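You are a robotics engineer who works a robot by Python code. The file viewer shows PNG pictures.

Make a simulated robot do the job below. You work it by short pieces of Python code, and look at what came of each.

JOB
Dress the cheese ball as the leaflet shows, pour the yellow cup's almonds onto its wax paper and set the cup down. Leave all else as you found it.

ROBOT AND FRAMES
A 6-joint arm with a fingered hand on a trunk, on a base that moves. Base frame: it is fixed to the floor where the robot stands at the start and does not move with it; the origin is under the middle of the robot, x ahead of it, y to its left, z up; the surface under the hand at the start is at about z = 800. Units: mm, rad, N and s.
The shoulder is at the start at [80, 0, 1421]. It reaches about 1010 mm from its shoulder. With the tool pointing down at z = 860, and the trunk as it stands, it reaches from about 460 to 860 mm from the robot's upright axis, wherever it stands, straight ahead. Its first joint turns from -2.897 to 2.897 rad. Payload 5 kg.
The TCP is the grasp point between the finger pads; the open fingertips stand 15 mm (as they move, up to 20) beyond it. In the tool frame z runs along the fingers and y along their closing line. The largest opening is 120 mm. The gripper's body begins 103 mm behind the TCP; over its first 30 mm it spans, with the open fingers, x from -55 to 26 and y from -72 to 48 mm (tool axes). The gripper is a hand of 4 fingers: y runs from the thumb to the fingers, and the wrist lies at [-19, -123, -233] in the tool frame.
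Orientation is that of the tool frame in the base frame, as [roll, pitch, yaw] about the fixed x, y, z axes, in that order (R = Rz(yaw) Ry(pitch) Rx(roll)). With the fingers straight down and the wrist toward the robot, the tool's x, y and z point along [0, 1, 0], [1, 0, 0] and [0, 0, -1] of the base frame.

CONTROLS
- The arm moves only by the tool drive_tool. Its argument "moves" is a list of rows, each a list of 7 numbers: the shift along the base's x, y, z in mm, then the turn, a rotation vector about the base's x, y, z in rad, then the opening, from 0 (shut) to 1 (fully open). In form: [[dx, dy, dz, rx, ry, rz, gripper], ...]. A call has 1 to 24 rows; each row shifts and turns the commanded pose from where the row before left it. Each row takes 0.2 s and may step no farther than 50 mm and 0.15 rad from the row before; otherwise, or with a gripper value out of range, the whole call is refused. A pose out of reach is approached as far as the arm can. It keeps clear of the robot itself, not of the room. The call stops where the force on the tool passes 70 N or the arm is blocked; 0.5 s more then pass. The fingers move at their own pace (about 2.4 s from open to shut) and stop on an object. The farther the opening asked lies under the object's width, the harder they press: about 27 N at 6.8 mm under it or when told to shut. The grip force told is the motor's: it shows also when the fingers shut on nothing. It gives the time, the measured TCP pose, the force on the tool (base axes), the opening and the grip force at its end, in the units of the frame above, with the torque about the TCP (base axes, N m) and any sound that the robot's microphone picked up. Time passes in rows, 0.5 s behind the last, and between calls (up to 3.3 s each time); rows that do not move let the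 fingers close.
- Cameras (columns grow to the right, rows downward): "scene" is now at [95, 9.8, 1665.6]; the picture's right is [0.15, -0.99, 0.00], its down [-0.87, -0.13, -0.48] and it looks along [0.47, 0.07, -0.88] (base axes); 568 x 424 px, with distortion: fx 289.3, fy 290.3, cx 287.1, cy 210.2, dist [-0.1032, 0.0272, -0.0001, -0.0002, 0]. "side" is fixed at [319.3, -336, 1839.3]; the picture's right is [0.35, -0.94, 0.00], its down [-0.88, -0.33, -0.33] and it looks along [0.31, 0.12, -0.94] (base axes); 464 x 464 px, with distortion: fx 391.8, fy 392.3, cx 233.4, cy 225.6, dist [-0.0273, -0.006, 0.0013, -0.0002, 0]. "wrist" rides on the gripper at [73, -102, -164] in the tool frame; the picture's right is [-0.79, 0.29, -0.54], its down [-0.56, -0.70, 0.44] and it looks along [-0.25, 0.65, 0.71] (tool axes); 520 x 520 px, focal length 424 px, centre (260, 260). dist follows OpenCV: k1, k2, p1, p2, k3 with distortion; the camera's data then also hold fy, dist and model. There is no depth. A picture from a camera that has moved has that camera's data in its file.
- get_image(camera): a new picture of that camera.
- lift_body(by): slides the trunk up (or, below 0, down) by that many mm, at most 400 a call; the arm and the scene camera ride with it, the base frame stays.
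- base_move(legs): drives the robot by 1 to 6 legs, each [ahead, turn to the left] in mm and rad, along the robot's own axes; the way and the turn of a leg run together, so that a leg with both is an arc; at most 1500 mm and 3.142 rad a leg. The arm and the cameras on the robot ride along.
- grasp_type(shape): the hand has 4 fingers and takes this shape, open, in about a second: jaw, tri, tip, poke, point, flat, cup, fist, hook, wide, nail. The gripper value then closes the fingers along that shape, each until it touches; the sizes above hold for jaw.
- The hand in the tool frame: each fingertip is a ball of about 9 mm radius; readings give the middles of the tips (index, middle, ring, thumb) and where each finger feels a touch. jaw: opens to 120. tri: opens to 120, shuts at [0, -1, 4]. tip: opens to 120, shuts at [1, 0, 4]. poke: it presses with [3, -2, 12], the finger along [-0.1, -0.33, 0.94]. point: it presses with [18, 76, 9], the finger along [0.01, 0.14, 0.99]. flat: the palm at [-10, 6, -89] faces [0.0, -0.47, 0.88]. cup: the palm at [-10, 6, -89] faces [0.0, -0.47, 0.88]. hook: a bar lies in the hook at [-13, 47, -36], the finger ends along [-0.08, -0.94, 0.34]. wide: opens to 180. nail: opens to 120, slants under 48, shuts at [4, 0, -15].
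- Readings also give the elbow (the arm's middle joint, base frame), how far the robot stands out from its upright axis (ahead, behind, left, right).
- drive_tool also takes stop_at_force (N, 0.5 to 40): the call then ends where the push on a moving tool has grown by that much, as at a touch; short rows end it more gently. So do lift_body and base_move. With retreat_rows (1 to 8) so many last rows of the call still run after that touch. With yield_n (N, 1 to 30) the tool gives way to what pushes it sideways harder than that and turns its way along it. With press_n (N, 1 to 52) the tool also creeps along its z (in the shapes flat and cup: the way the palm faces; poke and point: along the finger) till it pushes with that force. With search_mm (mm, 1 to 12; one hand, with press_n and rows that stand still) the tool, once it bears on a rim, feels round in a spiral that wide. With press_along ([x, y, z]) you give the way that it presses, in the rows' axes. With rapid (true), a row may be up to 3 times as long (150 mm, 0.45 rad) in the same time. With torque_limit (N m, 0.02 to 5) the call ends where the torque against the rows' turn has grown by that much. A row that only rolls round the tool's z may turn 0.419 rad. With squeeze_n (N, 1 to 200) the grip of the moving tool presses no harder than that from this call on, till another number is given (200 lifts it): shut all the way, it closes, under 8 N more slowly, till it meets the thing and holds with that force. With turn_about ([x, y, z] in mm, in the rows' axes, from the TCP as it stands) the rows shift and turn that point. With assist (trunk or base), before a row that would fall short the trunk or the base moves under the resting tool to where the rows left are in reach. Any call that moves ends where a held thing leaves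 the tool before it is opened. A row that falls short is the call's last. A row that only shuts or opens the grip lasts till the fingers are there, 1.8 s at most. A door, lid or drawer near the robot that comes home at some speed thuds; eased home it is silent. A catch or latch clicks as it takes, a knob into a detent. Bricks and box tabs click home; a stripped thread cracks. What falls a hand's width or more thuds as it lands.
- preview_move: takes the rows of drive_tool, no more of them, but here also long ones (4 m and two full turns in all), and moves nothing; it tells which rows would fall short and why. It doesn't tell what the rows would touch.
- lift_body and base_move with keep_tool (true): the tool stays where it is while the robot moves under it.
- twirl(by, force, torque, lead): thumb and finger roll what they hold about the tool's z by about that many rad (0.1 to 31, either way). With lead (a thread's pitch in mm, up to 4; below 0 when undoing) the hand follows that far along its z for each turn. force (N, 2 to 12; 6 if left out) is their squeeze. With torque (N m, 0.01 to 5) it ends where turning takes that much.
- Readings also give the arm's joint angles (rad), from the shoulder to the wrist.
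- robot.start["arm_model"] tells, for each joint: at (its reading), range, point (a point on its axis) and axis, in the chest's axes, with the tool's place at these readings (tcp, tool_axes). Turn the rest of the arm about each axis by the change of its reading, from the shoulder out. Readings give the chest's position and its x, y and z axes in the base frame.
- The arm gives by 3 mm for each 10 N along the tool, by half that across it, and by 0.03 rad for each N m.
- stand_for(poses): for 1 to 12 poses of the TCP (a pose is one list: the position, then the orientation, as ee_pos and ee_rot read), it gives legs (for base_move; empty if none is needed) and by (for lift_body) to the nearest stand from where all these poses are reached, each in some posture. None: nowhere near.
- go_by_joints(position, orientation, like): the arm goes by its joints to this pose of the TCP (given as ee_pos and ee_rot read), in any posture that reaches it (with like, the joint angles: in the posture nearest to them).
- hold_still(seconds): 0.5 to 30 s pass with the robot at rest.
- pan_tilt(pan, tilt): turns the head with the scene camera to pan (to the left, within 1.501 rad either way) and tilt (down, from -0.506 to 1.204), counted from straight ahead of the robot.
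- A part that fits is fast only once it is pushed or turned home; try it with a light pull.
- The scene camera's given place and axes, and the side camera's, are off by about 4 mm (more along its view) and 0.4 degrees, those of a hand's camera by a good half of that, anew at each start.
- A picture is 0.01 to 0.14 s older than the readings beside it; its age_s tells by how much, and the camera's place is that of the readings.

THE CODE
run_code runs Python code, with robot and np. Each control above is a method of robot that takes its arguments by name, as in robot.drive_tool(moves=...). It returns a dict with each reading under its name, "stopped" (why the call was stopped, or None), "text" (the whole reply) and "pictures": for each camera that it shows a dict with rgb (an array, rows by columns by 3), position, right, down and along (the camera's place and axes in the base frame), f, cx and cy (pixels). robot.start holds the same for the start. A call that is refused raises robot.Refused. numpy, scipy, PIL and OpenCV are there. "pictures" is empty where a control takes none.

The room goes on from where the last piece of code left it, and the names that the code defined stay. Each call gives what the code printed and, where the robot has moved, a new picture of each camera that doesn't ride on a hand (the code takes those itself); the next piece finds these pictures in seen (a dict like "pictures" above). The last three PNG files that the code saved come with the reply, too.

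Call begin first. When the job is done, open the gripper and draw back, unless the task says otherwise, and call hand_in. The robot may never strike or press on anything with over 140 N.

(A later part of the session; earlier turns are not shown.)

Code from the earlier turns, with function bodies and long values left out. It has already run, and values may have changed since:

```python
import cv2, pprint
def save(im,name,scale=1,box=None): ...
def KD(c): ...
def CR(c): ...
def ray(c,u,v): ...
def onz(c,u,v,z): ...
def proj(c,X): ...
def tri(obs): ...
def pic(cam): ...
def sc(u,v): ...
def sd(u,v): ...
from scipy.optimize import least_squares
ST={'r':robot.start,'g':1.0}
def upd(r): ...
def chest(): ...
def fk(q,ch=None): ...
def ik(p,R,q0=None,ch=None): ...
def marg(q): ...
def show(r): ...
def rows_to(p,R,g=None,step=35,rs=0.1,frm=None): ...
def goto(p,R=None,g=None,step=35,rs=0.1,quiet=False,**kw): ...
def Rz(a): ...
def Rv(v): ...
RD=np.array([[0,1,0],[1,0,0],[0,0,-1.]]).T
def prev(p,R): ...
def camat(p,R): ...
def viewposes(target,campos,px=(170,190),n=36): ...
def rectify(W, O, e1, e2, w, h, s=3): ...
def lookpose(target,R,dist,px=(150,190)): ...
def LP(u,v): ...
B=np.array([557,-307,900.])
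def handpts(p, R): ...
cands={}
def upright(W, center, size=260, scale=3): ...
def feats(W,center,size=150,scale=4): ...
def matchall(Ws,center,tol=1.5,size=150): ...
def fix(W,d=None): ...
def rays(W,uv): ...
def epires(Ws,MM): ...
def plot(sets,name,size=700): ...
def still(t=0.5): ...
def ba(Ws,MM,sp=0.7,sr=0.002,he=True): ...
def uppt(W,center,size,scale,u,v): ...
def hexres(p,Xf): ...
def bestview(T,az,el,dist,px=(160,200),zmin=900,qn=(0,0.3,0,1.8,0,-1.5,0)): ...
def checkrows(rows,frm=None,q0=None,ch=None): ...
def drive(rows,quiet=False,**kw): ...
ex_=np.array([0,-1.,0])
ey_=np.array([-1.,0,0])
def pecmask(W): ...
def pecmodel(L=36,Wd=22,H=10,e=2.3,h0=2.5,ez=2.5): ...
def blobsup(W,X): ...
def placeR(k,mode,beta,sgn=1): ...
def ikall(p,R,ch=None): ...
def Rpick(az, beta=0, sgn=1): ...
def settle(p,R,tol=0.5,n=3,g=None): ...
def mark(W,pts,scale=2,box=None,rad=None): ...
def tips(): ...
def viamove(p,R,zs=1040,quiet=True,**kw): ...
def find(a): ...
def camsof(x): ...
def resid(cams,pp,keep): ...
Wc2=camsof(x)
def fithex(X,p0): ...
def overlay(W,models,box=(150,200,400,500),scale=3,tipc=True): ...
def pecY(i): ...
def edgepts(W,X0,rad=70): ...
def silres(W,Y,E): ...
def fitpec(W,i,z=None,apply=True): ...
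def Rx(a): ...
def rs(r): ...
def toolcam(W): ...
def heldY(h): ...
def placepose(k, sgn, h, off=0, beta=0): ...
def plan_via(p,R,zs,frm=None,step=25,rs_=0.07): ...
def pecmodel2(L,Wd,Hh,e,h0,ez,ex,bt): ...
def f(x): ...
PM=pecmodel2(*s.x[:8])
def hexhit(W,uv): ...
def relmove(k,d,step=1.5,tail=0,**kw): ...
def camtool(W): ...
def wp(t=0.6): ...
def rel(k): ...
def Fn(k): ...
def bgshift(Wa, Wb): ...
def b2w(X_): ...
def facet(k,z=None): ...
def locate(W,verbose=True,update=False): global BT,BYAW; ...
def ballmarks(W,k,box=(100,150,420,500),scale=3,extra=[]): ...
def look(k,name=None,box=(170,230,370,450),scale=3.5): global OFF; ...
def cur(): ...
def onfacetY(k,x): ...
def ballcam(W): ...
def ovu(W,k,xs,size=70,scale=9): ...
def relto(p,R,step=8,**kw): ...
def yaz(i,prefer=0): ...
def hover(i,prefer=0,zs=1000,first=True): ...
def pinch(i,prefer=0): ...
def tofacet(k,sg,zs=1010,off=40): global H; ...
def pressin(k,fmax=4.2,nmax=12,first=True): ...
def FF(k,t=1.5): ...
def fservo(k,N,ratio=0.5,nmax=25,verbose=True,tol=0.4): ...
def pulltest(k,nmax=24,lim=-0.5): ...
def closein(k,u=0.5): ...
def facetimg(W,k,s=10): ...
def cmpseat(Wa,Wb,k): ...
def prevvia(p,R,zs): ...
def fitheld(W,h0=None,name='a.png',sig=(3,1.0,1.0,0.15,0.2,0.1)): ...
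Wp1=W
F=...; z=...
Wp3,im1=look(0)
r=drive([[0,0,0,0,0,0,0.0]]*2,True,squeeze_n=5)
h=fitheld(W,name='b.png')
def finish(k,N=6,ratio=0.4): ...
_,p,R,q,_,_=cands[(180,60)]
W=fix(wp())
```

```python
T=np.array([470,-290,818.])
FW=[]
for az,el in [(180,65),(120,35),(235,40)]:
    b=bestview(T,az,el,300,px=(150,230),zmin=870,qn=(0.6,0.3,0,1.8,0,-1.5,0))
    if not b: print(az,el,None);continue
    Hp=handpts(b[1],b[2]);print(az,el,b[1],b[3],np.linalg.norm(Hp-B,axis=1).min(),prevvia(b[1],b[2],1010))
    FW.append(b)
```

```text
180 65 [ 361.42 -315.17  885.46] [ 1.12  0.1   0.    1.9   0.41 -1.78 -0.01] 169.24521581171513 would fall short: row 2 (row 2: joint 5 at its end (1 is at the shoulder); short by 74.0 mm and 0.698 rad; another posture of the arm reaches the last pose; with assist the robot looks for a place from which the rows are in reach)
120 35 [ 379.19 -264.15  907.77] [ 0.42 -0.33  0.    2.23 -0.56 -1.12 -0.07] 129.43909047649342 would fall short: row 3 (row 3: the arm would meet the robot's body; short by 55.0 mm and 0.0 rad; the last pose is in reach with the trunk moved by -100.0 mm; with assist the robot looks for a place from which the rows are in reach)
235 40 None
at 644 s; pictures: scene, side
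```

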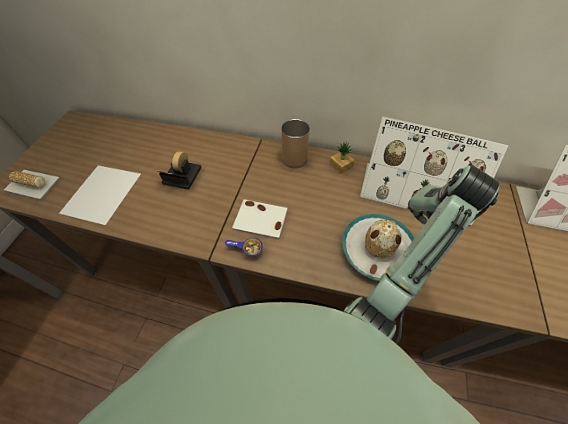

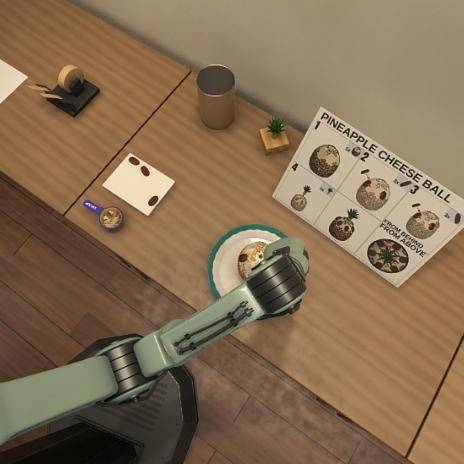

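```python
p,R=cur();goto([520,-330,1040],Rz(-0.3)@RD,quiet=True)
r=upd(robot.base_move(legs=[[-130,0]]));print(r['robot x, y, heading'],r['stopped'],r['ee_pos'])
FW=[]
for az,el in [(180,60),(120,35),(220,35),(170,25)]:
    b=bestview(T,az,el,300,px=(150,230),zmin=860,qn=(0.5,0.3,0,1.8,0,-1.4,0))
    if not b: print(az,el,None);continue
    Hp=handpts(b[1],b[2]);print(az,el,b[1],b[3],np.linalg.norm(Hp-B,axis=1).min(),prevvia(b[1],b[2],1010))
    FW.append(b)
```

```text
[-129.7, -1.3, -0.006] None [386.2, -334.3, 1042.2]
180 60 [ 360.43 -326.47  878.32] [ 0.9   0.26  0.    1.64  0.41 -1.56 -0.03] 164.8745225512378 every row is in reach
120 35 [ 379.19 -264.15  907.77] [ 0.27 -0.02  0.    1.94 -0.65 -1.22  0.04] 129.43909047649342 every row is in reach
220 35 [ 392.56 -286.89  922.73] [ 1.02  0.23  0.    1.5   0.98 -1.78  2.16] 166.90369852439474 would fall short: row 2, 3 (row 2: joint 5 at its end (1 is at the shoulder); short by 35.0 mm and 2.129 rad; another posture of the arm reaches the last pose; with assist the robot looks for a place from which the rows are in reach)
170 25 [ 376.12 -341.56  892.18] [ 0.93 -0.03  0.    1.81  0.84 -0.98 -1.63] 147.6559491515798 every row is in reach
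at 648 s; pictures: scene, side
```

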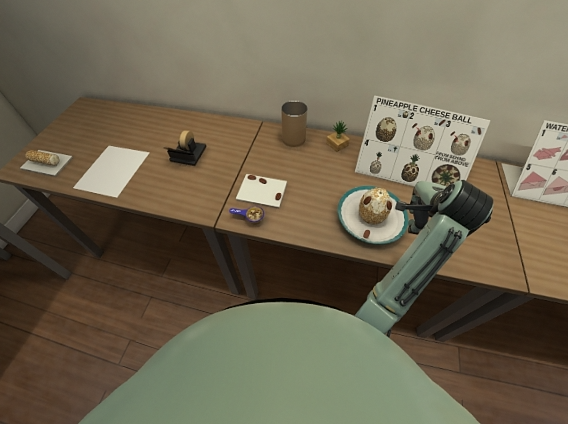

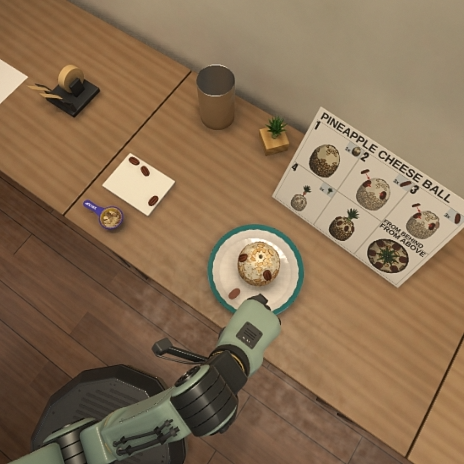

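```python
FV=[]
for j in (0,1,3):
    b=FW[j];r=viamove(b[1],b[2],zs=920);W=fix(wp());locate(W);FV.append(W)
save(np.hstack([upright(W,T,110,4.5) for W in FV]),'a.png')
save(upright(FV[2],[540,-305,860],260,4),'b.png')
```

```text
locate 347 ball [10.63 -3.98  0.31] yaw -1.46 res 0.09
locate 251 ball [10.15 -2.96 -0.27] yaw -1.45 res 0.13
locate 214 ball [ 9.64 -2.41  0.9 ] yaw -1.72 res 0.15
at 661 s; pictures: scene, side, a.png, b.png
```

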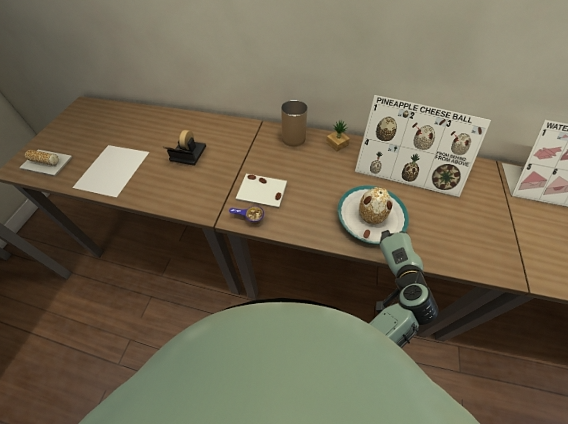

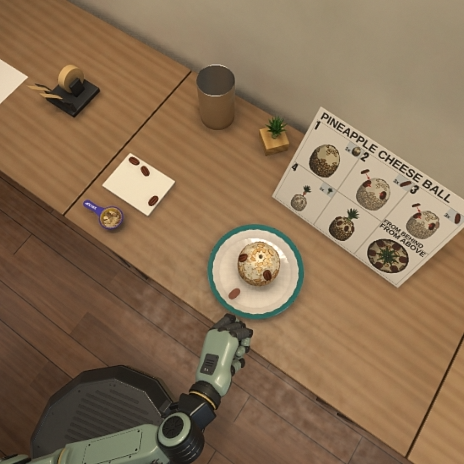

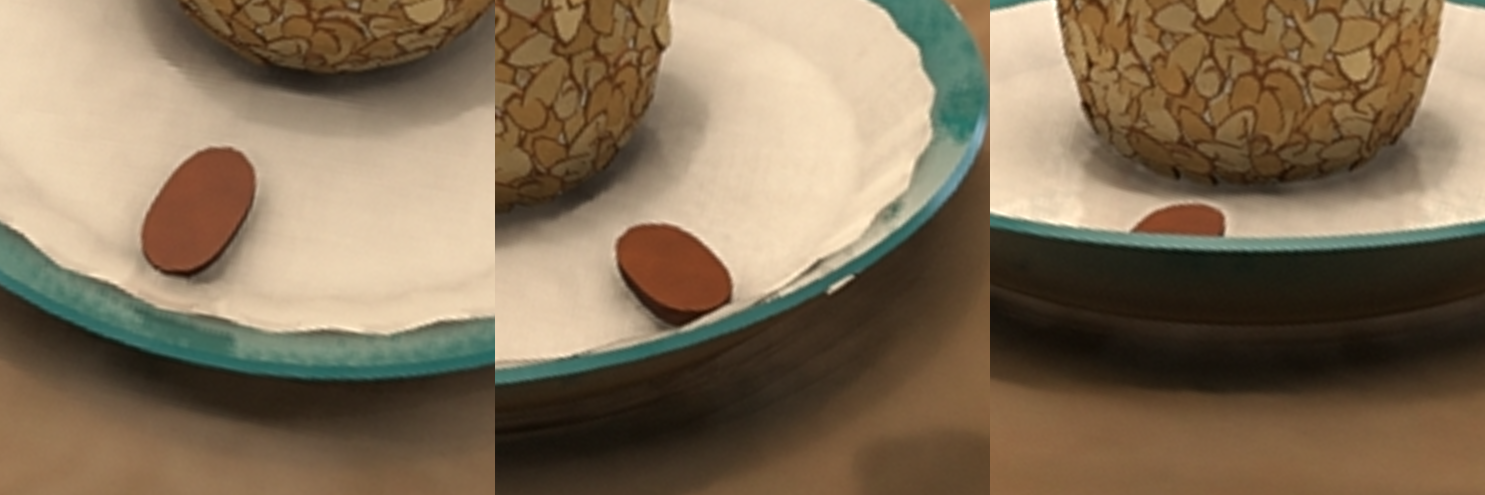

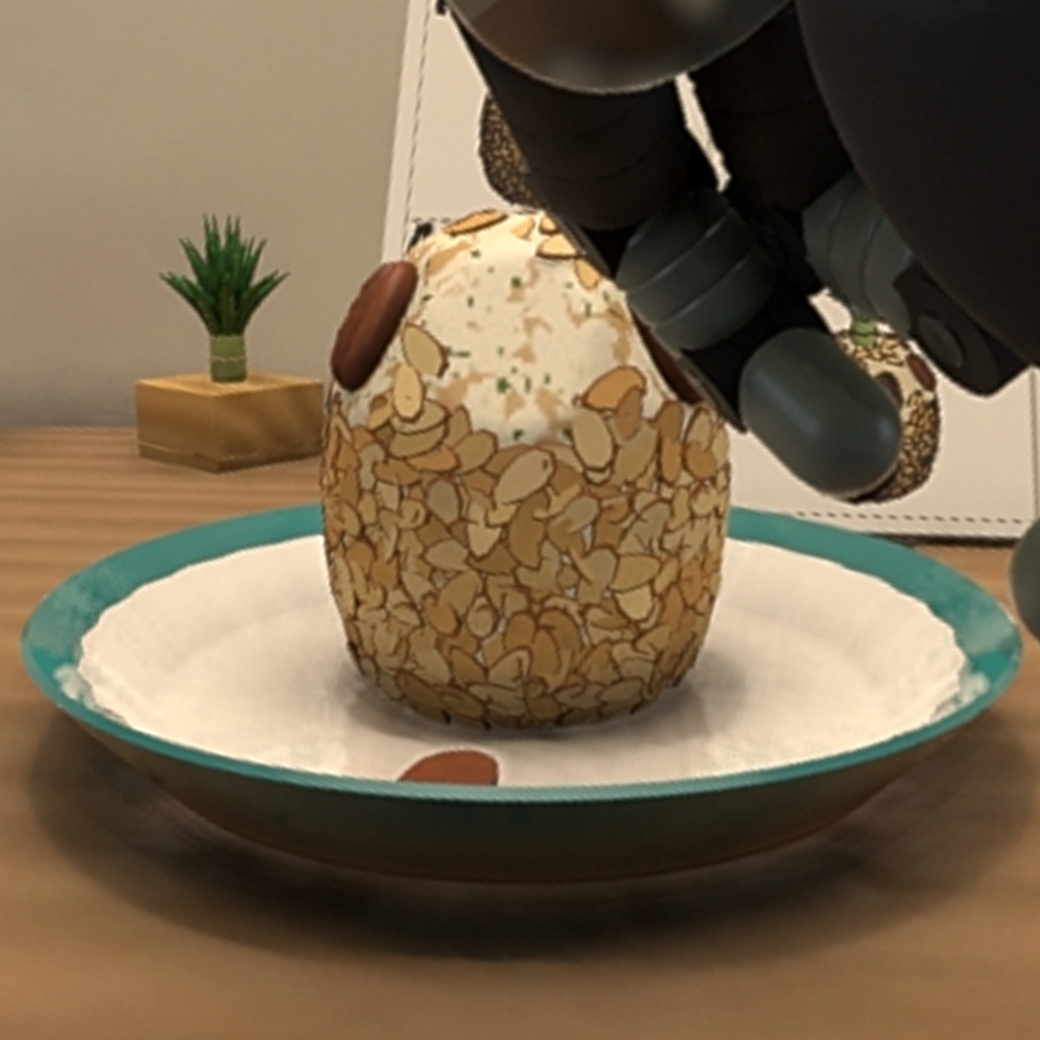

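```python
FV2=[ballcam(W) for W in FV]
Xc,e=tri([uppt(FV[0],T,110,4.5,198,211),uppt(FV[1],T,110,4.5,675-495,272)]);print(Xc,e)
def edgepts2(W,X0,th=150):
    a=np.asarray(W['rgb'],float);r_,g_,b_=a[...,0],a[...,1],a[...,2]
    m=((g_<0.62*r_+4)&(b_<g_+8)&(r_>g_+6)).astype(np.uint8);m=cv2.morphologyEx(m,cv2.MORPH_OPEN,np.ones((3,3),np.uint8))
    n,lab,st,ce=cv2.connectedComponentsWithStats(m);uv=proj(W,X0)[0]
    i=min([i for i in range(1,n) if 200<st[i,4]<9000],key=lambda i:np.linalg.norm(ce[i]-uv))
    return max(cv2.findContours((lab==i).astype(np.uint8),cv2.RETR_EXTERNAL,cv2.CHAIN_APPROX_NONE)[0],key=len)[:,0].astype(float)
def flipY(x): return (PM*[1,-1,-1])@Rv(np.r_[x[4:6],0]).T@Rz(x[3]).T+x[:3]
EE=[edgepts2(W,Xc) for W in FV2[:2]]
s=least_squares(lambda x:np.r_[np.concatenate([silres(W,flipY(x),E)+0.4 for W,E in zip(FV2,EE)]),x[4:6]/0.15],np.r_[Xc,-0.4,0,0],loss='soft_l1')
FP=s.x;print(FP[:3],np.degrees(FP[3:]),np.std(s.fun))
# plate rim from teal pixels
def tealedge(W):
    a=np.asarray(W['rgb'],float);m=((a[...,1]>a[...,0]+20)&(a[...,2]>a[...,0]+12)).astype(np.uint8)
    m=cv2.morphologyEx(m,cv2.MORPH_OPEN,np.ones((2,2),np.uint8));ys,xs=np.nonzero(m);P_=np.c_[xs,ys].astype(np.int32)
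    hh=cv2.convexHull(P_)[:,0].astype(float);return hh[(hh.min(1)>3)&(hh.max(1)<516)]
VV=[FV2[0],FV2[1],FV2[2],Wc2[3],Wc2[1],Wc2[5],Wc2[7]];TE=[tealedge(W) for W in VV]
def rimres(x): 
    out=[]
    for W,E in zip(VV,TE):
        d=rays(W,E);P_=W['position']+d*((x[2]-W['position'][2])/d[:,2])[:,None];out.append((np.hypot(P_[:,0]-x[0],P_[:,1]-x[1])-x[3])*np.abs(d[:,2]))
    return np.concatenate(out)
s=least_squares(rimres,[556,-308,830,120],loss='cauchy');PL=s.x;print('rim',PL,np.median(np.abs(s.fun)))
im=rectify(FV2[0],np.array([PL[0]+30,PL[1]+100,FP[2]]),ex_,ey_,200,170,5)
save(im,'a.png')
```

```text
[ 481.24 -278.84  814.57] [0.46754173550581396, 0.4675417355057358]
[ 481.56 -278.87  817.18] [-29.15   0.41   3.56] 0.6788994715116452
rim [ 554.56 -309.3   835.19  125.12] 0.36505916246260506
at 661 s; pictures: a.png
```

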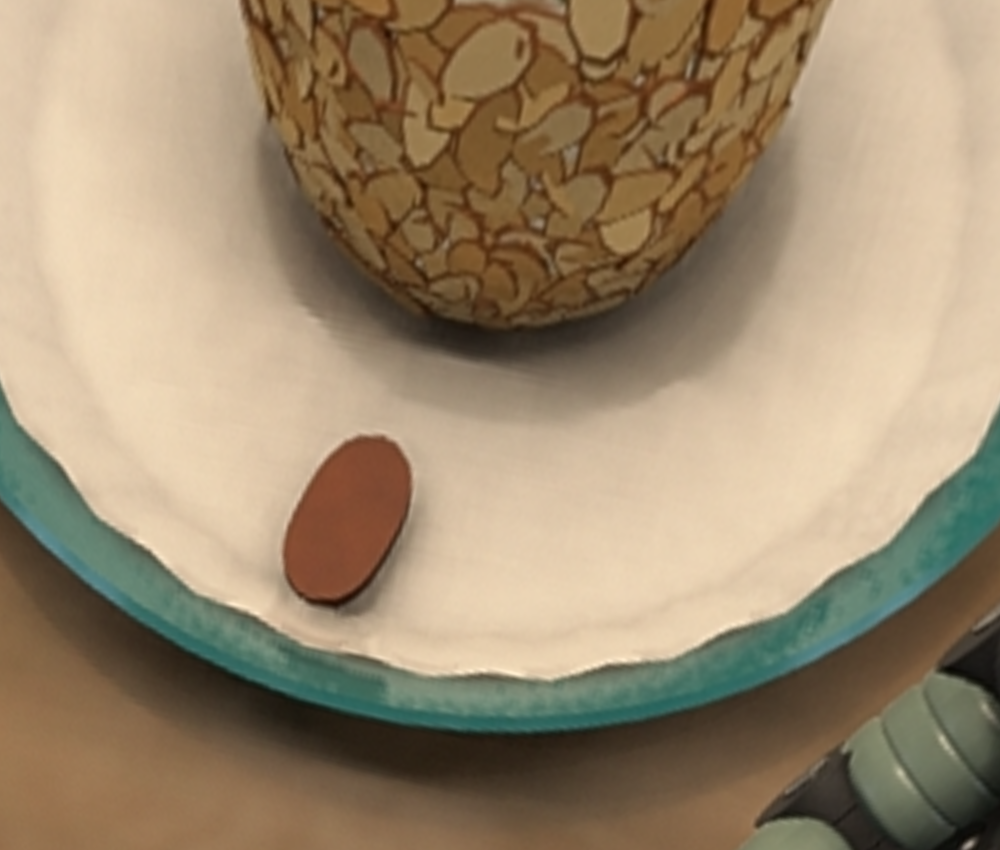

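```python
az=np.degrees(FP[3])-90;RF=Rpick(az,4,-1);print(RF[:,0],RF[:,1],RF[:,2])
drive([[0,0,0,0,0,0,0.25]],True)
pF=np.array([FP[0],FP[1],808.5+5])-RF@np.array([3.8,-1.5,-5])
print(pF,checkrows(plan_via(pF+[0,0,60],RF,960)),prevvia(pF,RF,960))
```

```text
[ 0.87 -0.49  0.07] [-0.49 -0.87  0.  ] [ 0.06 -0.03 -1.  ]
[ 477.83 -278.5   808.25] (np.float64(4.196511605311159e-11), 0.03297234062163579, array([ 0.26,  0.52,  0.  ,  1.21, -0.66, -1.79,  1.71]), np.float64(1002.6723914489701)) every row is in reach
at 662 s; pictures: scene, side
```

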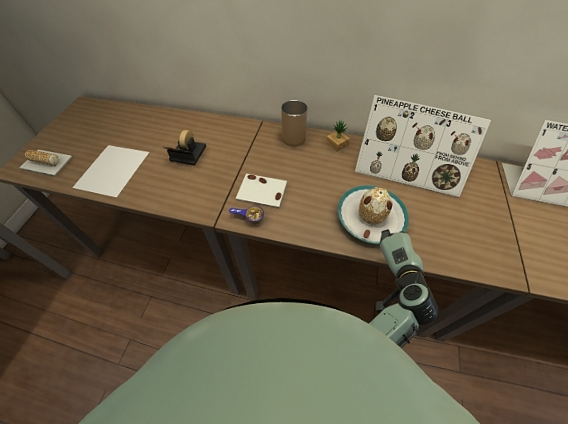

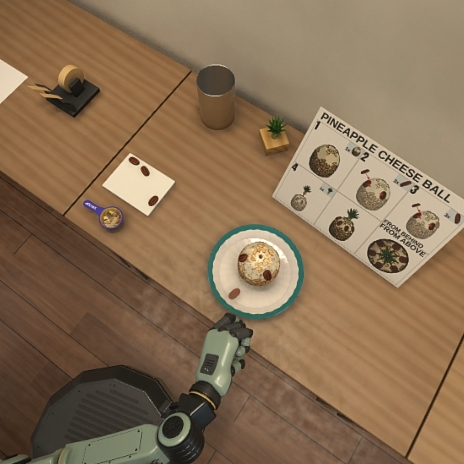

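```python
rows=rows_to([385,-270,890],RF,step=25,rs=0.07);print(checkrows(rows))
r=drive(rows,True)
r=goto(pF+[-12,5,60],RF,step=15,quiet=True,stop_at_force=6);
W=fix(wp());locate(W)
save(overlay(W,[flipY(FP)],(60,150,420,520),2.6,False),'a.png')
```

```text
(np.float64(3.792744659455013e-11), 0.08805767227701389, array([ 0.3 ,  0.29,  0.  ,  1.63, -0.69, -1.92,  1.56]), np.float64(993.2342651787285))
locate 57 ball [12.21 -4.13 -0.11] yaw -1.37 res 0.3
at 674 s; pictures: scene, side, a.png
```

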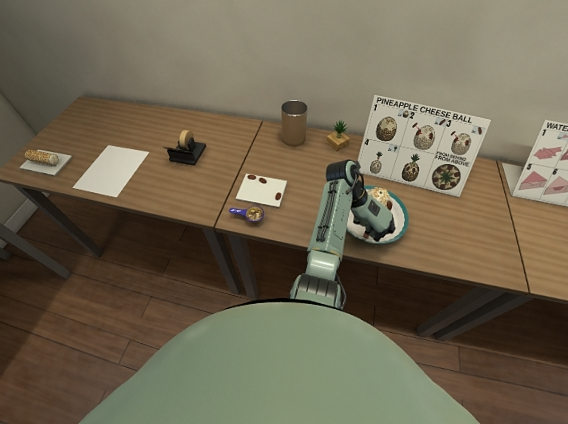

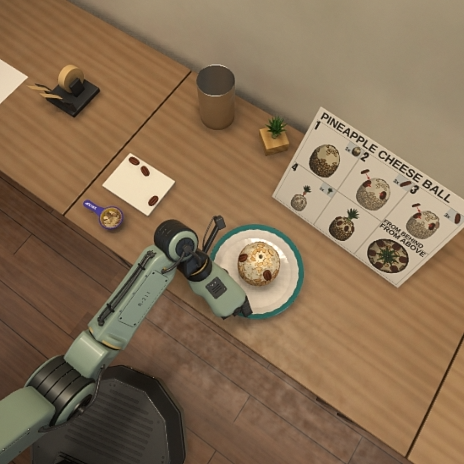

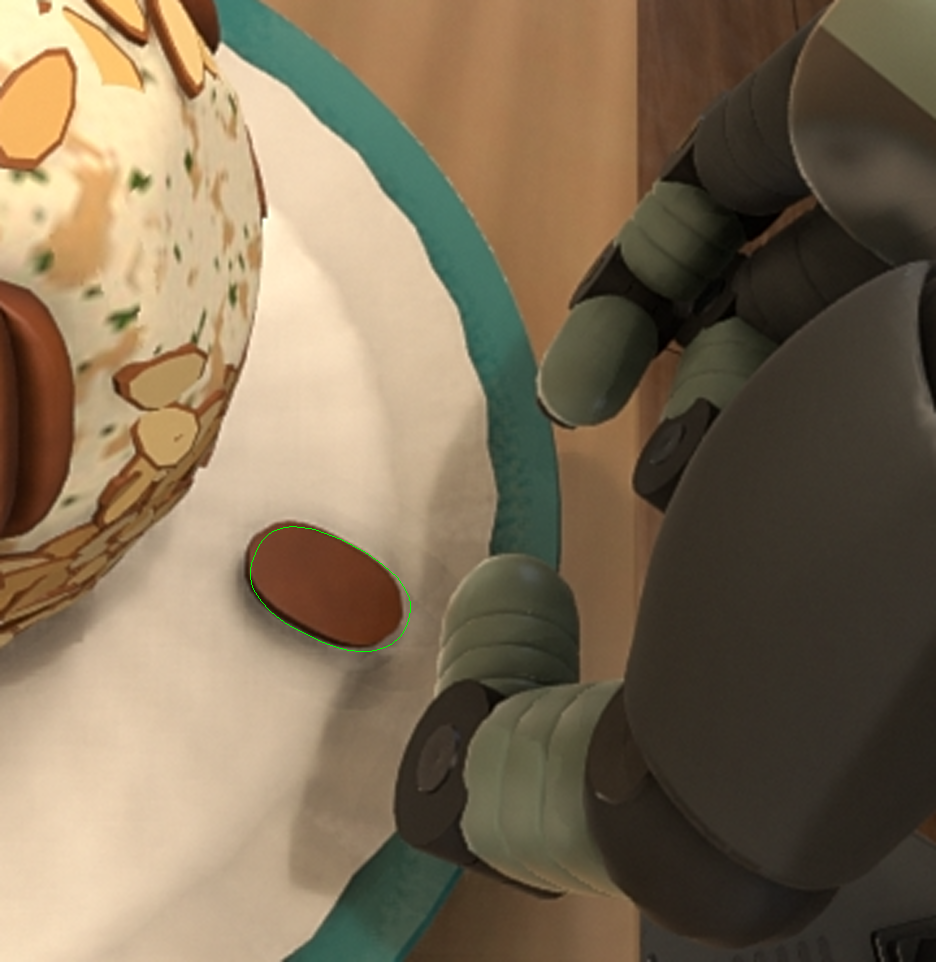

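```python
def fitflip(W,x0):
    E=edgepts2(W,x0[:3]-[0,0,2])
    a=np.asarray(W['rgb'],float);fin=((a[...,0]-a[...,1])<8).astype(np.uint8);fin=cv2.dilate(fin,np.ones((7,7),np.uint8))
    E=np.array([e for e in E if not fin[int(e[1]),int(e[0])]])
    mk=lambda y:np.r_[y[0],y[1],x0[2],y[2],y[3],y[4]]
    s=least_squares(lambda y:np.r_[silres(W,flipY(mk(y)),E)+0.4,(y[3:]-x0[4:])/0.03],np.r_[x0[:2],x0[3:]],loss='soft_l1')
    x=mk(s.x);print('flip',x[:3],np.degrees(x[3:]),len(E),np.std(s.fun).round(2));return x
FP[2]=816.7
relto(pF+[0,0,14],RF,step=6,stop_at_force=4)
W=fix(wp());FP=fitflip(W,FP);im0=overlay(W,[flipY(FP)],(180,230,380,470),3,False)
RF=Rpick(np.degrees(FP[3])-90,4,-1)
pF=np.array([FP[0],FP[1],808.5+5])-RF@np.array([3.8,-1.5,-5])
relto(pF,RF,step=3,stop_at_force=3)
W=fix(wp());FP=fitflip(W,FP);im1=overlay(W,[flipY(FP)],(180,230,380,470),3,False);rs(ST['r'])
p,R=W['tool'];print(R.T@(FP[:3]-p))
save(np.hstack([im0,im1]),'a.png')
```

```text
flip [ 480.83 -279.69  816.7 ] [-25.13   1.47  -2.29] 121 2.47
flip [ 482.23 -279.4   816.7 ] [-26.87   1.03  -1.32] 99 0.47
  pos [478.5, -278.1, 806.7] F [-0.2, -0.1, 1.0] [0.77, -0.25, 1.06] open 29.1 gf 0.0 tips [2.9, 24.5, -15.2] [3.0, -25.0, -15.9] touch [None, [-21.3, 42.7, -29.1], None, None] None 
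[  4.74  -1.03 -10.39]
at 679 s; pictures: scene, side, a.png
```

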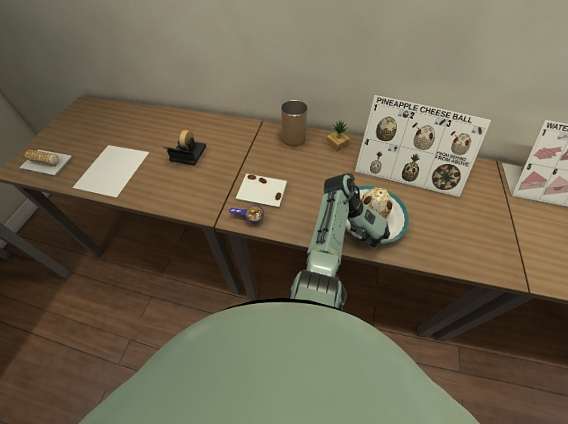

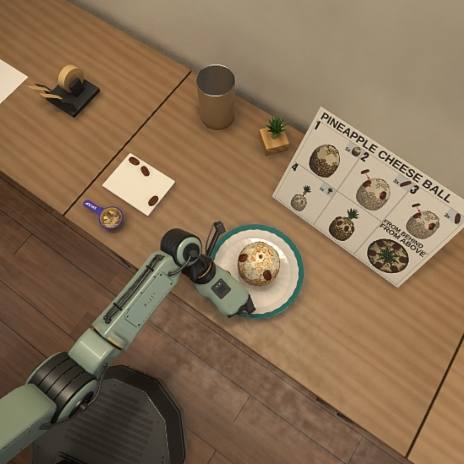

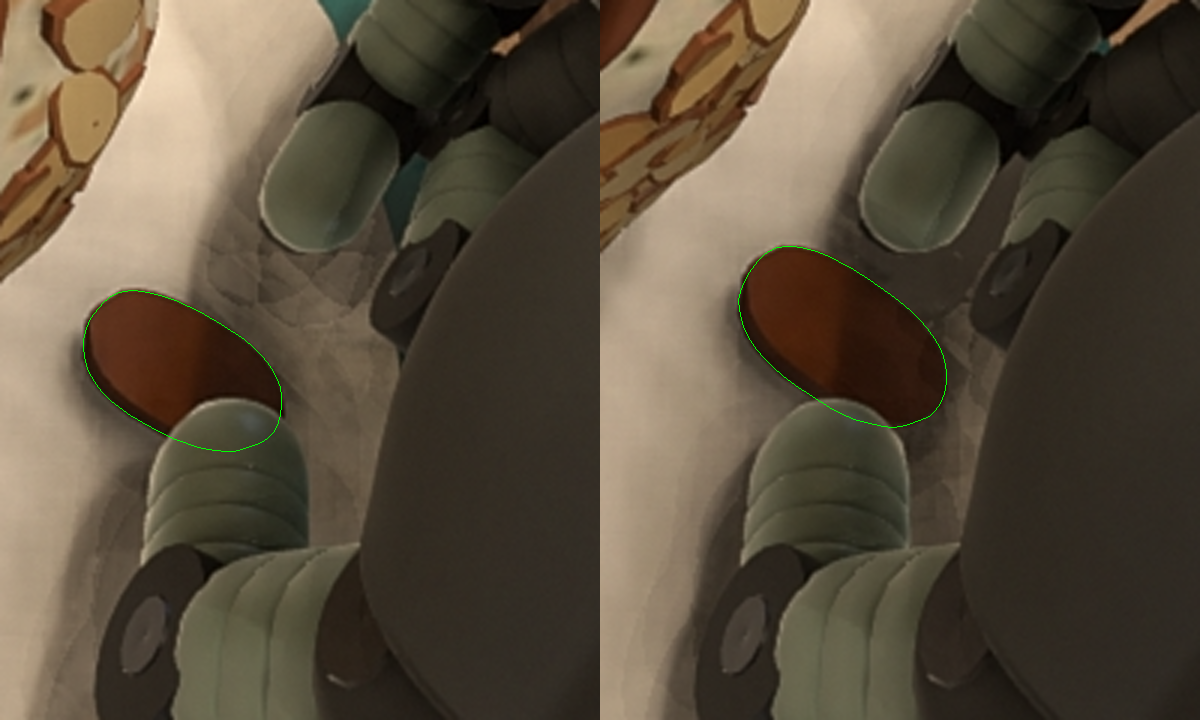

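```python
RF=Rpick(np.degrees(FP[3])-90,1.5,1)
pF=FP[:3]-RF@np.array([4.0,-1.0,-11.5])
relto(pF,RF,step=1.5,stop_at_force=3)
W=fix(wp());FP=fitflip(W,FP);p,R=W['tool'];print(R.T@(FP[:3]-p));rs(ST['r'])
r=drive([[0,0,-0.6,0,0,0,ST['g']]]*4,True,stop_at_force=2.5)
W0=fix(wp());FP=fitflip(W0,FP);p,R=W0['tool'];print(R.T@(FP[:3]-p));rs(ST['r'])
r=drive([[0,0,0,0,0,0,0.0]]*4,True,squeeze_n=4);rs(r)
W1=fix(wp(0.5))
r=drive([[0,0,3,0,0,0,0.0]]*4,True);rs(r)
W2=fix(wp());rs(ST['r'])
save(np.hstack([overlay(W_,[],(210,240,370,430),3.2,False) for W_ in (W0,W1,W2)]),'b.png')
```

```text
flip [ 481.04 -279.26  816.7 ] [-27.85   0.52  -0.52] 109 0.4
[  3.69  -0.74 -10.59]
  pos [478.6, -277.4, 807.1] F [-0.9, -0.1, 0.6] [0.2, -0.02, 0.15] open 29.6 gf 0.1 tips [3.0, 25.6, -13.2] [3.0, -25.0, -15.9] touch None None 
pos [478.3, -278.3, 804.9] rot [-3.139, 0.027, -0.467] F [-0.2, 0.3, 0.5] M [-0.03, 0.04, 0.0] open 29.4 gf 0.1 q [0.276, 0.586, 0.0, 0.913, -0.627, -1.646, 1.749] stop stopped in row 4: the force on the tool changed by as much as was asked; the commanded pose now lies on the row's line, as far along as the tool got
    {'touch': [[-4.1, 46.2, -20.0], None, None, None], "joints allow a turn about the tool's z of": [0.349, -3.142], 'stopped in row 4': "the force on the tool changed by as much as was asked; the commanded pose now lies on the row's line, as far along as the tool got"}
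flip [ 481.53 -278.47  816.7 ] [-28.4    0.54  -0.15] 105 0.41
[  4.12  -1.26 -12.56]
  pos [478.3, -278.4, 804.9] F [0.8, 0.9, 0.4] [0.35, -0.04, 0.3] open 30.8 gf 0.1 tips [2.4, 24.3, -14.3] [3.0, -25.0, -15.9] touch None None 
  pos [478.3, -278.4, 805.2] F [-0.2, 0.5, 1.7] [-0.16, -0.09, 0.28] open 11.6 gf 4.6 tips [5.8, 13.8, -14.0] [3.1, -19.7, -16.1] touch [[5.4, 6.8, -12.4], None, None, [3.3, -12.0, -11.8]] None 
  pos [476.7, -278.5, 815.4] F [0.2, 0.2, -0.2] None open 10.3 gf 3.8 tips [5.2, 11.4, -12.9] [3.4, -19.0, -15.3] touch [[2.8, 6.1, -11.0], None, None, [-1.7, -12.6, -7.1]] None 
  pos [476.6, -278.5, 815.2] F [0.7, -0.4, 0.4] [0.32, 0.18, -0.25] open 10.3 gf 4.1 tips [5.2, 11.4, -12.9] [3.4, -19.0, -15.3] touch [[2.9, 5.9, -11.1], None, None, [-1.8, -11.5, -5.1]] None
at 687 s; pictures: scene, side, b.png
```

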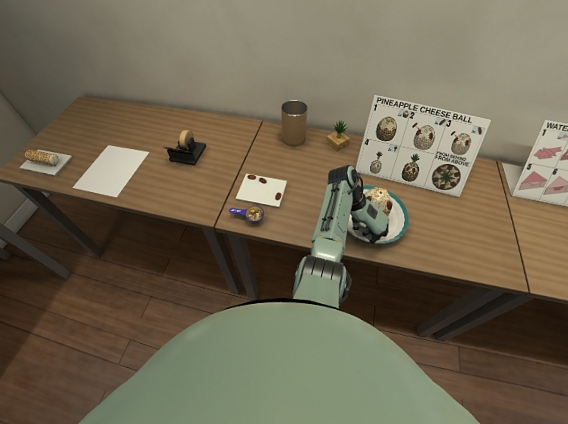

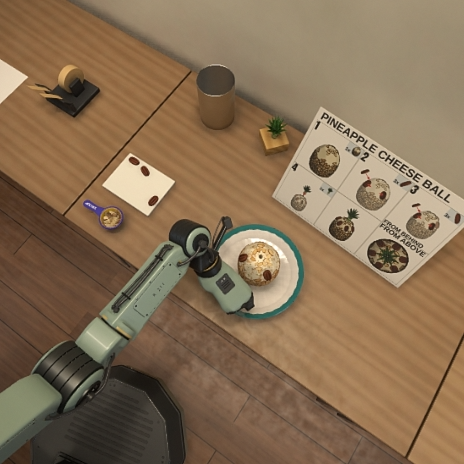

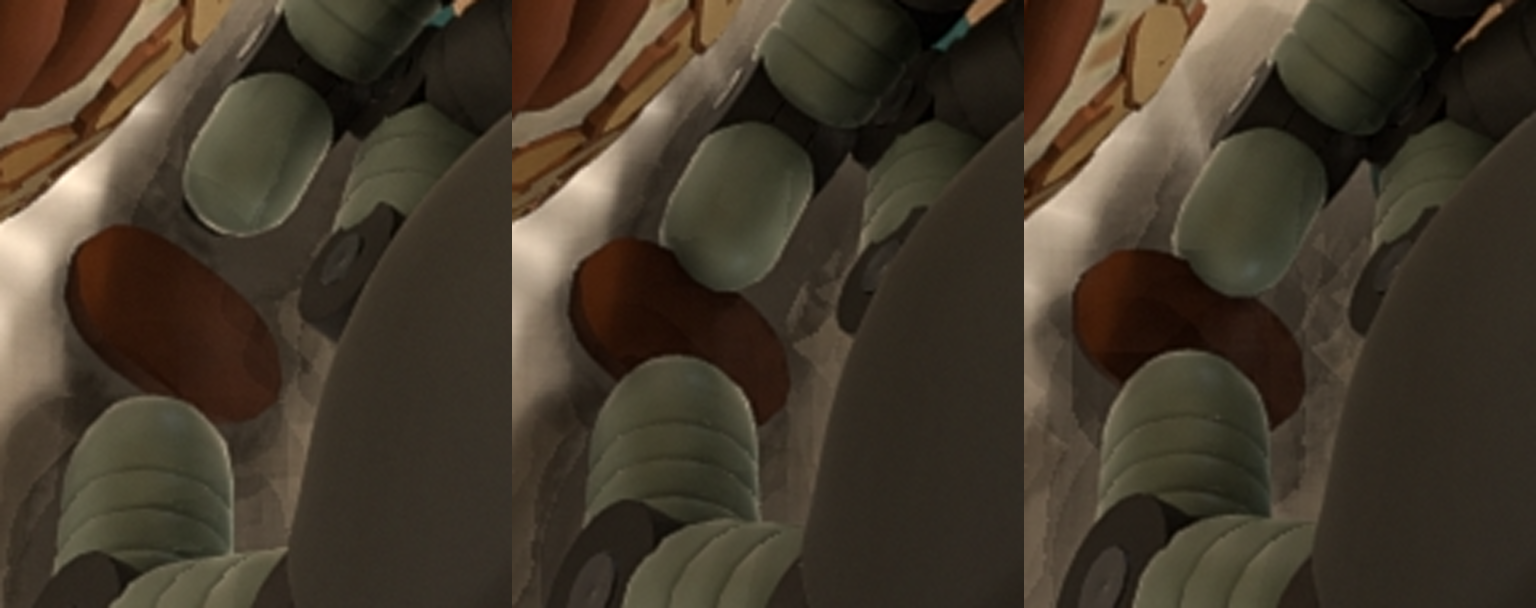

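```python
p,R=cur();out=-R[:,0]*[1,1,0]
r=goto(p+[0,0,20]+out*5,R,step=5,quiet=True);p,R=cur()
r=goto(p+[0,0,35]+out*35,R,step=10,quiet=True);rs(r)
RB=Rpick(-8)
p,R=cur()
rows=rows_to([450,-170,885],R,step=15)
rows+=rows_to([600,-60,885],Rpick(-50),step=15,rs=0.06,frm=(np.array([450,-170,885.]),R))
rows+=rows_to([682,135,860],RB,step=15,rs=0.06,frm=(np.array([600,-60,885.]),Rpick(-50)))
print(checkrows(rows))
r=drive(rows,True);rs(r)
W=fix(wp());save(W,'a.png',2)
```

```text
pos [441.9, -259.8, 872.0] F [-0.2, -0.2, 0.2] None open 10.3 gf 3.8 tips [5.2, 11.4, -12.9] [3.4, -19.0, -15.3] touch [[3.1, 5.5, -11.7], None, None, [-2.1, -12.6, -5.1]] None 
(np.float64(3.9907624897614435), 4.440892098500626e-16, array([-0.22,  0.67,  0.  ,  0.93, -0.25, -1.  ,  0.43]), np.float64(1037.0019305592891))
SHORT 160.08363439152663 0.9926185640532219 clock: 691.2
ee_pos: [450.7, -174.2, 883.2]
ee_rot: [-3.137, 0.025, -0.469]
ft_force: [0.0, 0.6, 0.1]
moment: [0.0, 0.0, 0.04]
opening: 10.3
grip_force: 3.8
shape: nail
fingertips: [[5.2, 11.4, -12.9], [-11.2, -3.5, -64.8], [-32.6, -7.0, -74.0], [3.4, -19.0, -15.3]]
touch: [[2.9, 6.4, -10.8], -, -, [-1.8, -11.5, -5.6]]
joint angles: [0.106, 0.442, 0.0, 1.389, -0.66, -2.012, 1.686]
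elbow: [159.1, -21.6, 1067.1]
out of reach, approached as far as the arm can: row 7 (row 7: joint 5 at its end (1 is at the shoulder); short by 5.0 mm and 0.0 rad)
joints allow a turn about the tool's z of: [0.0, -3.491]
trunk travel left (down, up): [-698.0, 142.0]
robot x, y, heading: [-129.7, -1.3, -0.006]
stands out: [723.0, 296.0, 338.0, 338.0]
chest position: [-130.5, -1.1, 1418.5]
chest axes: [[1.0, -0.0021, -0.0001], [0.0021, 1.0, 0.0], [0.0001, 0.0, 1.0]]
head pan, tilt: [0.0, 0.948]
pos [450.7, -174.2, 883.2] rot [-3.137, 0.025, -0.469] F [0.0, 0.6, 0.1] M [0.0, 0.0, 0.04] open 10.3 gf 3.8 q [0.106, 0.442, 0.0, 1.389, -0.66, -2.012, 1.686] stop short
    {'touch': [[2.9, 6.4, -10.8], None, None, [-1.8, -11.5, -5.6]], 'out of reach, approached as far as the arm can': 'row 7 (row 7: joint 5 at its end (1 is at the shoulder); short by 5.0 mm and 0.0 rad)', "joints allow a turn about the tool's z of": [0.0, -3.491]}
  pos [450.7, -174.2, 883.2] F [0.0, 0.6, 0.1] None open 10.3 gf 3.8 tips [5.2, 11.4, -12.9] [3.4, -19.0, -15.3] touch [[2.9, 6.4, -10.8], None, None, [-1.8, -11.5, -5.6]] None short
at 692 s; pictures: scene, side, a.png
```

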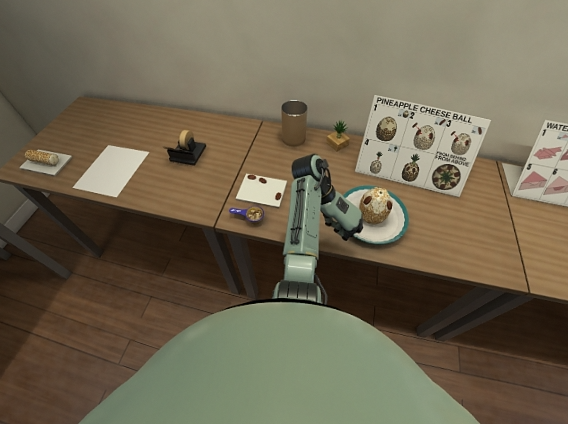

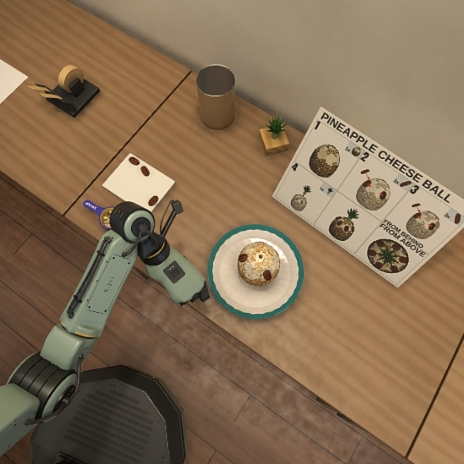

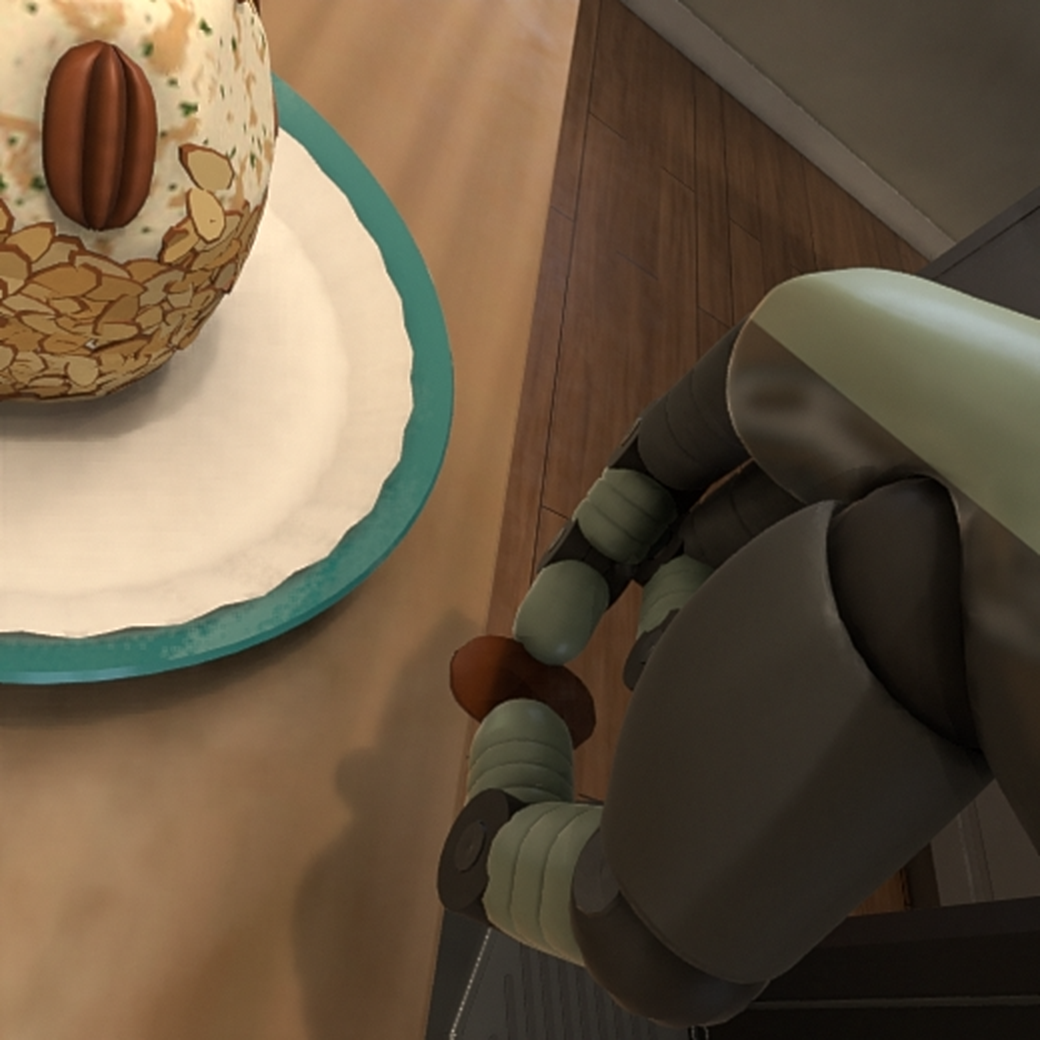

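```python
def path(wps,step=20,rs_=0.06,check=True,**kw):
    frm=cur();rows=[]
    for p,R in wps:
        p=np.array(p,float);R=frm[1] if R is None else R
        rows+=rows_to(p,R,step=step,rs=rs_,frm=frm);frm=(p,R)
    e,m,q,ez=checkrows(rows)
    if check and (e>1 or m<0.02): raise RuntimeError(f'path bad {e} {m} {q}')
    return drive(rows,True,**kw)
r=path([([490,-150,875],Rpick(-85))],check=False,step=8);rs(r)
r=path([([600,-50,880],Rpick(-40)),([682,130,860],RB)],step=15);rs(r)
W=fix(wp());save(W,'a.png',2)
```

```text
pos [489.9, -150.0, 874.6] F [-1.2, 0.2, -0.9] None open 10.3 gf 3.9 tips [5.2, 11.4, -12.9] [3.4, -19.0, -15.3] touch [[3.6, 6.1, -10.3], None, None, [-1.7, -12.1, -6.4]] None 
  pos [683.8, 131.5, 859.6] F [0.3, -0.1, -0.4] None open 10.3 gf 4.6 tips [5.2, 11.4, -12.9] [3.4, -19.0, -15.3] touch [[2.6, 6.7, -11.3], None, None, [-1.3, -12.1, -7.5]] None
at 701 s; pictures: scene, side, a.png
```

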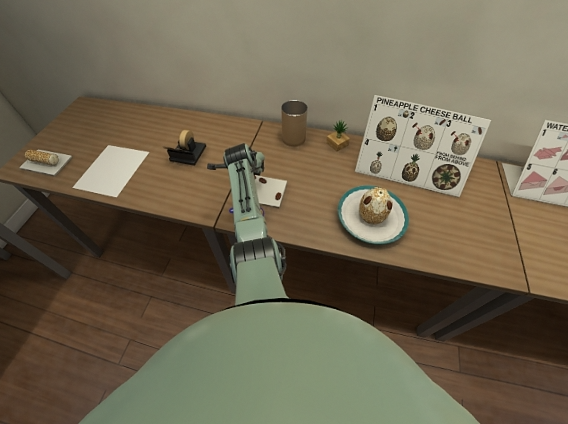

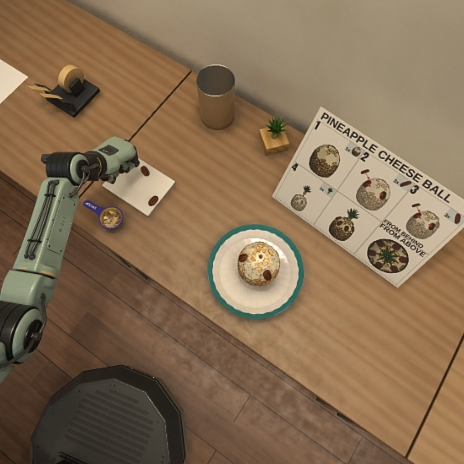

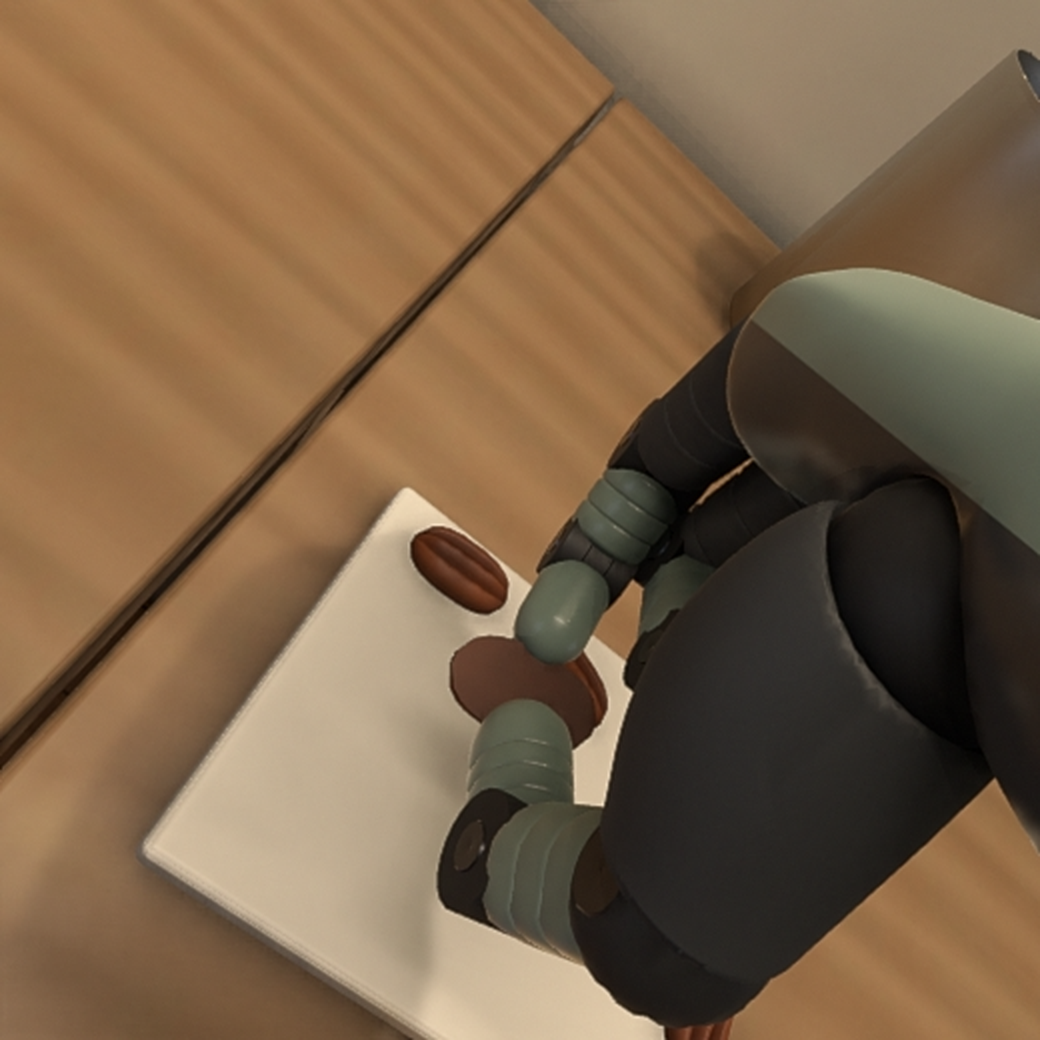

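```python
r=path([([662,150,818],RB)],step=10)
r=drive([[0,0,-1.0,0,0,0,0]]*14,True,stop_at_force=2.0);rs(r)
r=drive([[0,0,0,0,0,0,0.25]],True)
p,R=cur();r=path([(p+[0,0,40],R)],step=8)
W=fix(wp());save(W,'a.png',2)
r=path([([560,60,930],RD)])
r=upd(robot.base_move(legs=[[130,0]]));print(r['robot x, y, heading'],r['stopped'],r['ee_pos'])
W=fix(wp());save(rectify(W,np.array([785,205,812.]),ex_,ey_,220,200,4),'b.png')
```

```text
pos [660.9, 148.4, 810.3] rot [-3.14, 0.002, 1.435] F [0.5, 0.3, 0.6] M [0.06, -0.02, 0.01] open 10.3 gf 4.1 q [-0.246, 0.63, 0.0, 0.853, -0.29, -0.895, 0.49] stop stopped in row 11: the force on the tool changed by as much as was asked; the commanded pose now lies on the row's line, as far along as the tool got
    {'touch': [[2.8, 5.7, -11.2], None, None, [-0.4, -11.7, -6.8]], "joints allow a turn about the tool's z of": [0.524, -0.873], 'stopped in row 11': "the force on the tool changed by as much as was asked; the commanded pose now lies on the row's line, as far along as the tool got"}
  pos [660.9, 148.4, 810.3] F [0.5, 0.3, 0.6] None open 10.3 gf 4.1 tips [5.2, 11.4, -12.9] [3.4, -19.0, -15.3] touch [[2.8, 5.7, -11.2], None, None, [-0.4, -11.7, -6.8]] None stopped in row 11: the force on the tool
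[0.4, -0.0, -0.01] None [691.9, 57.6, 928.6]
at 713 s; pictures: scene, side, a.png, b.png
```

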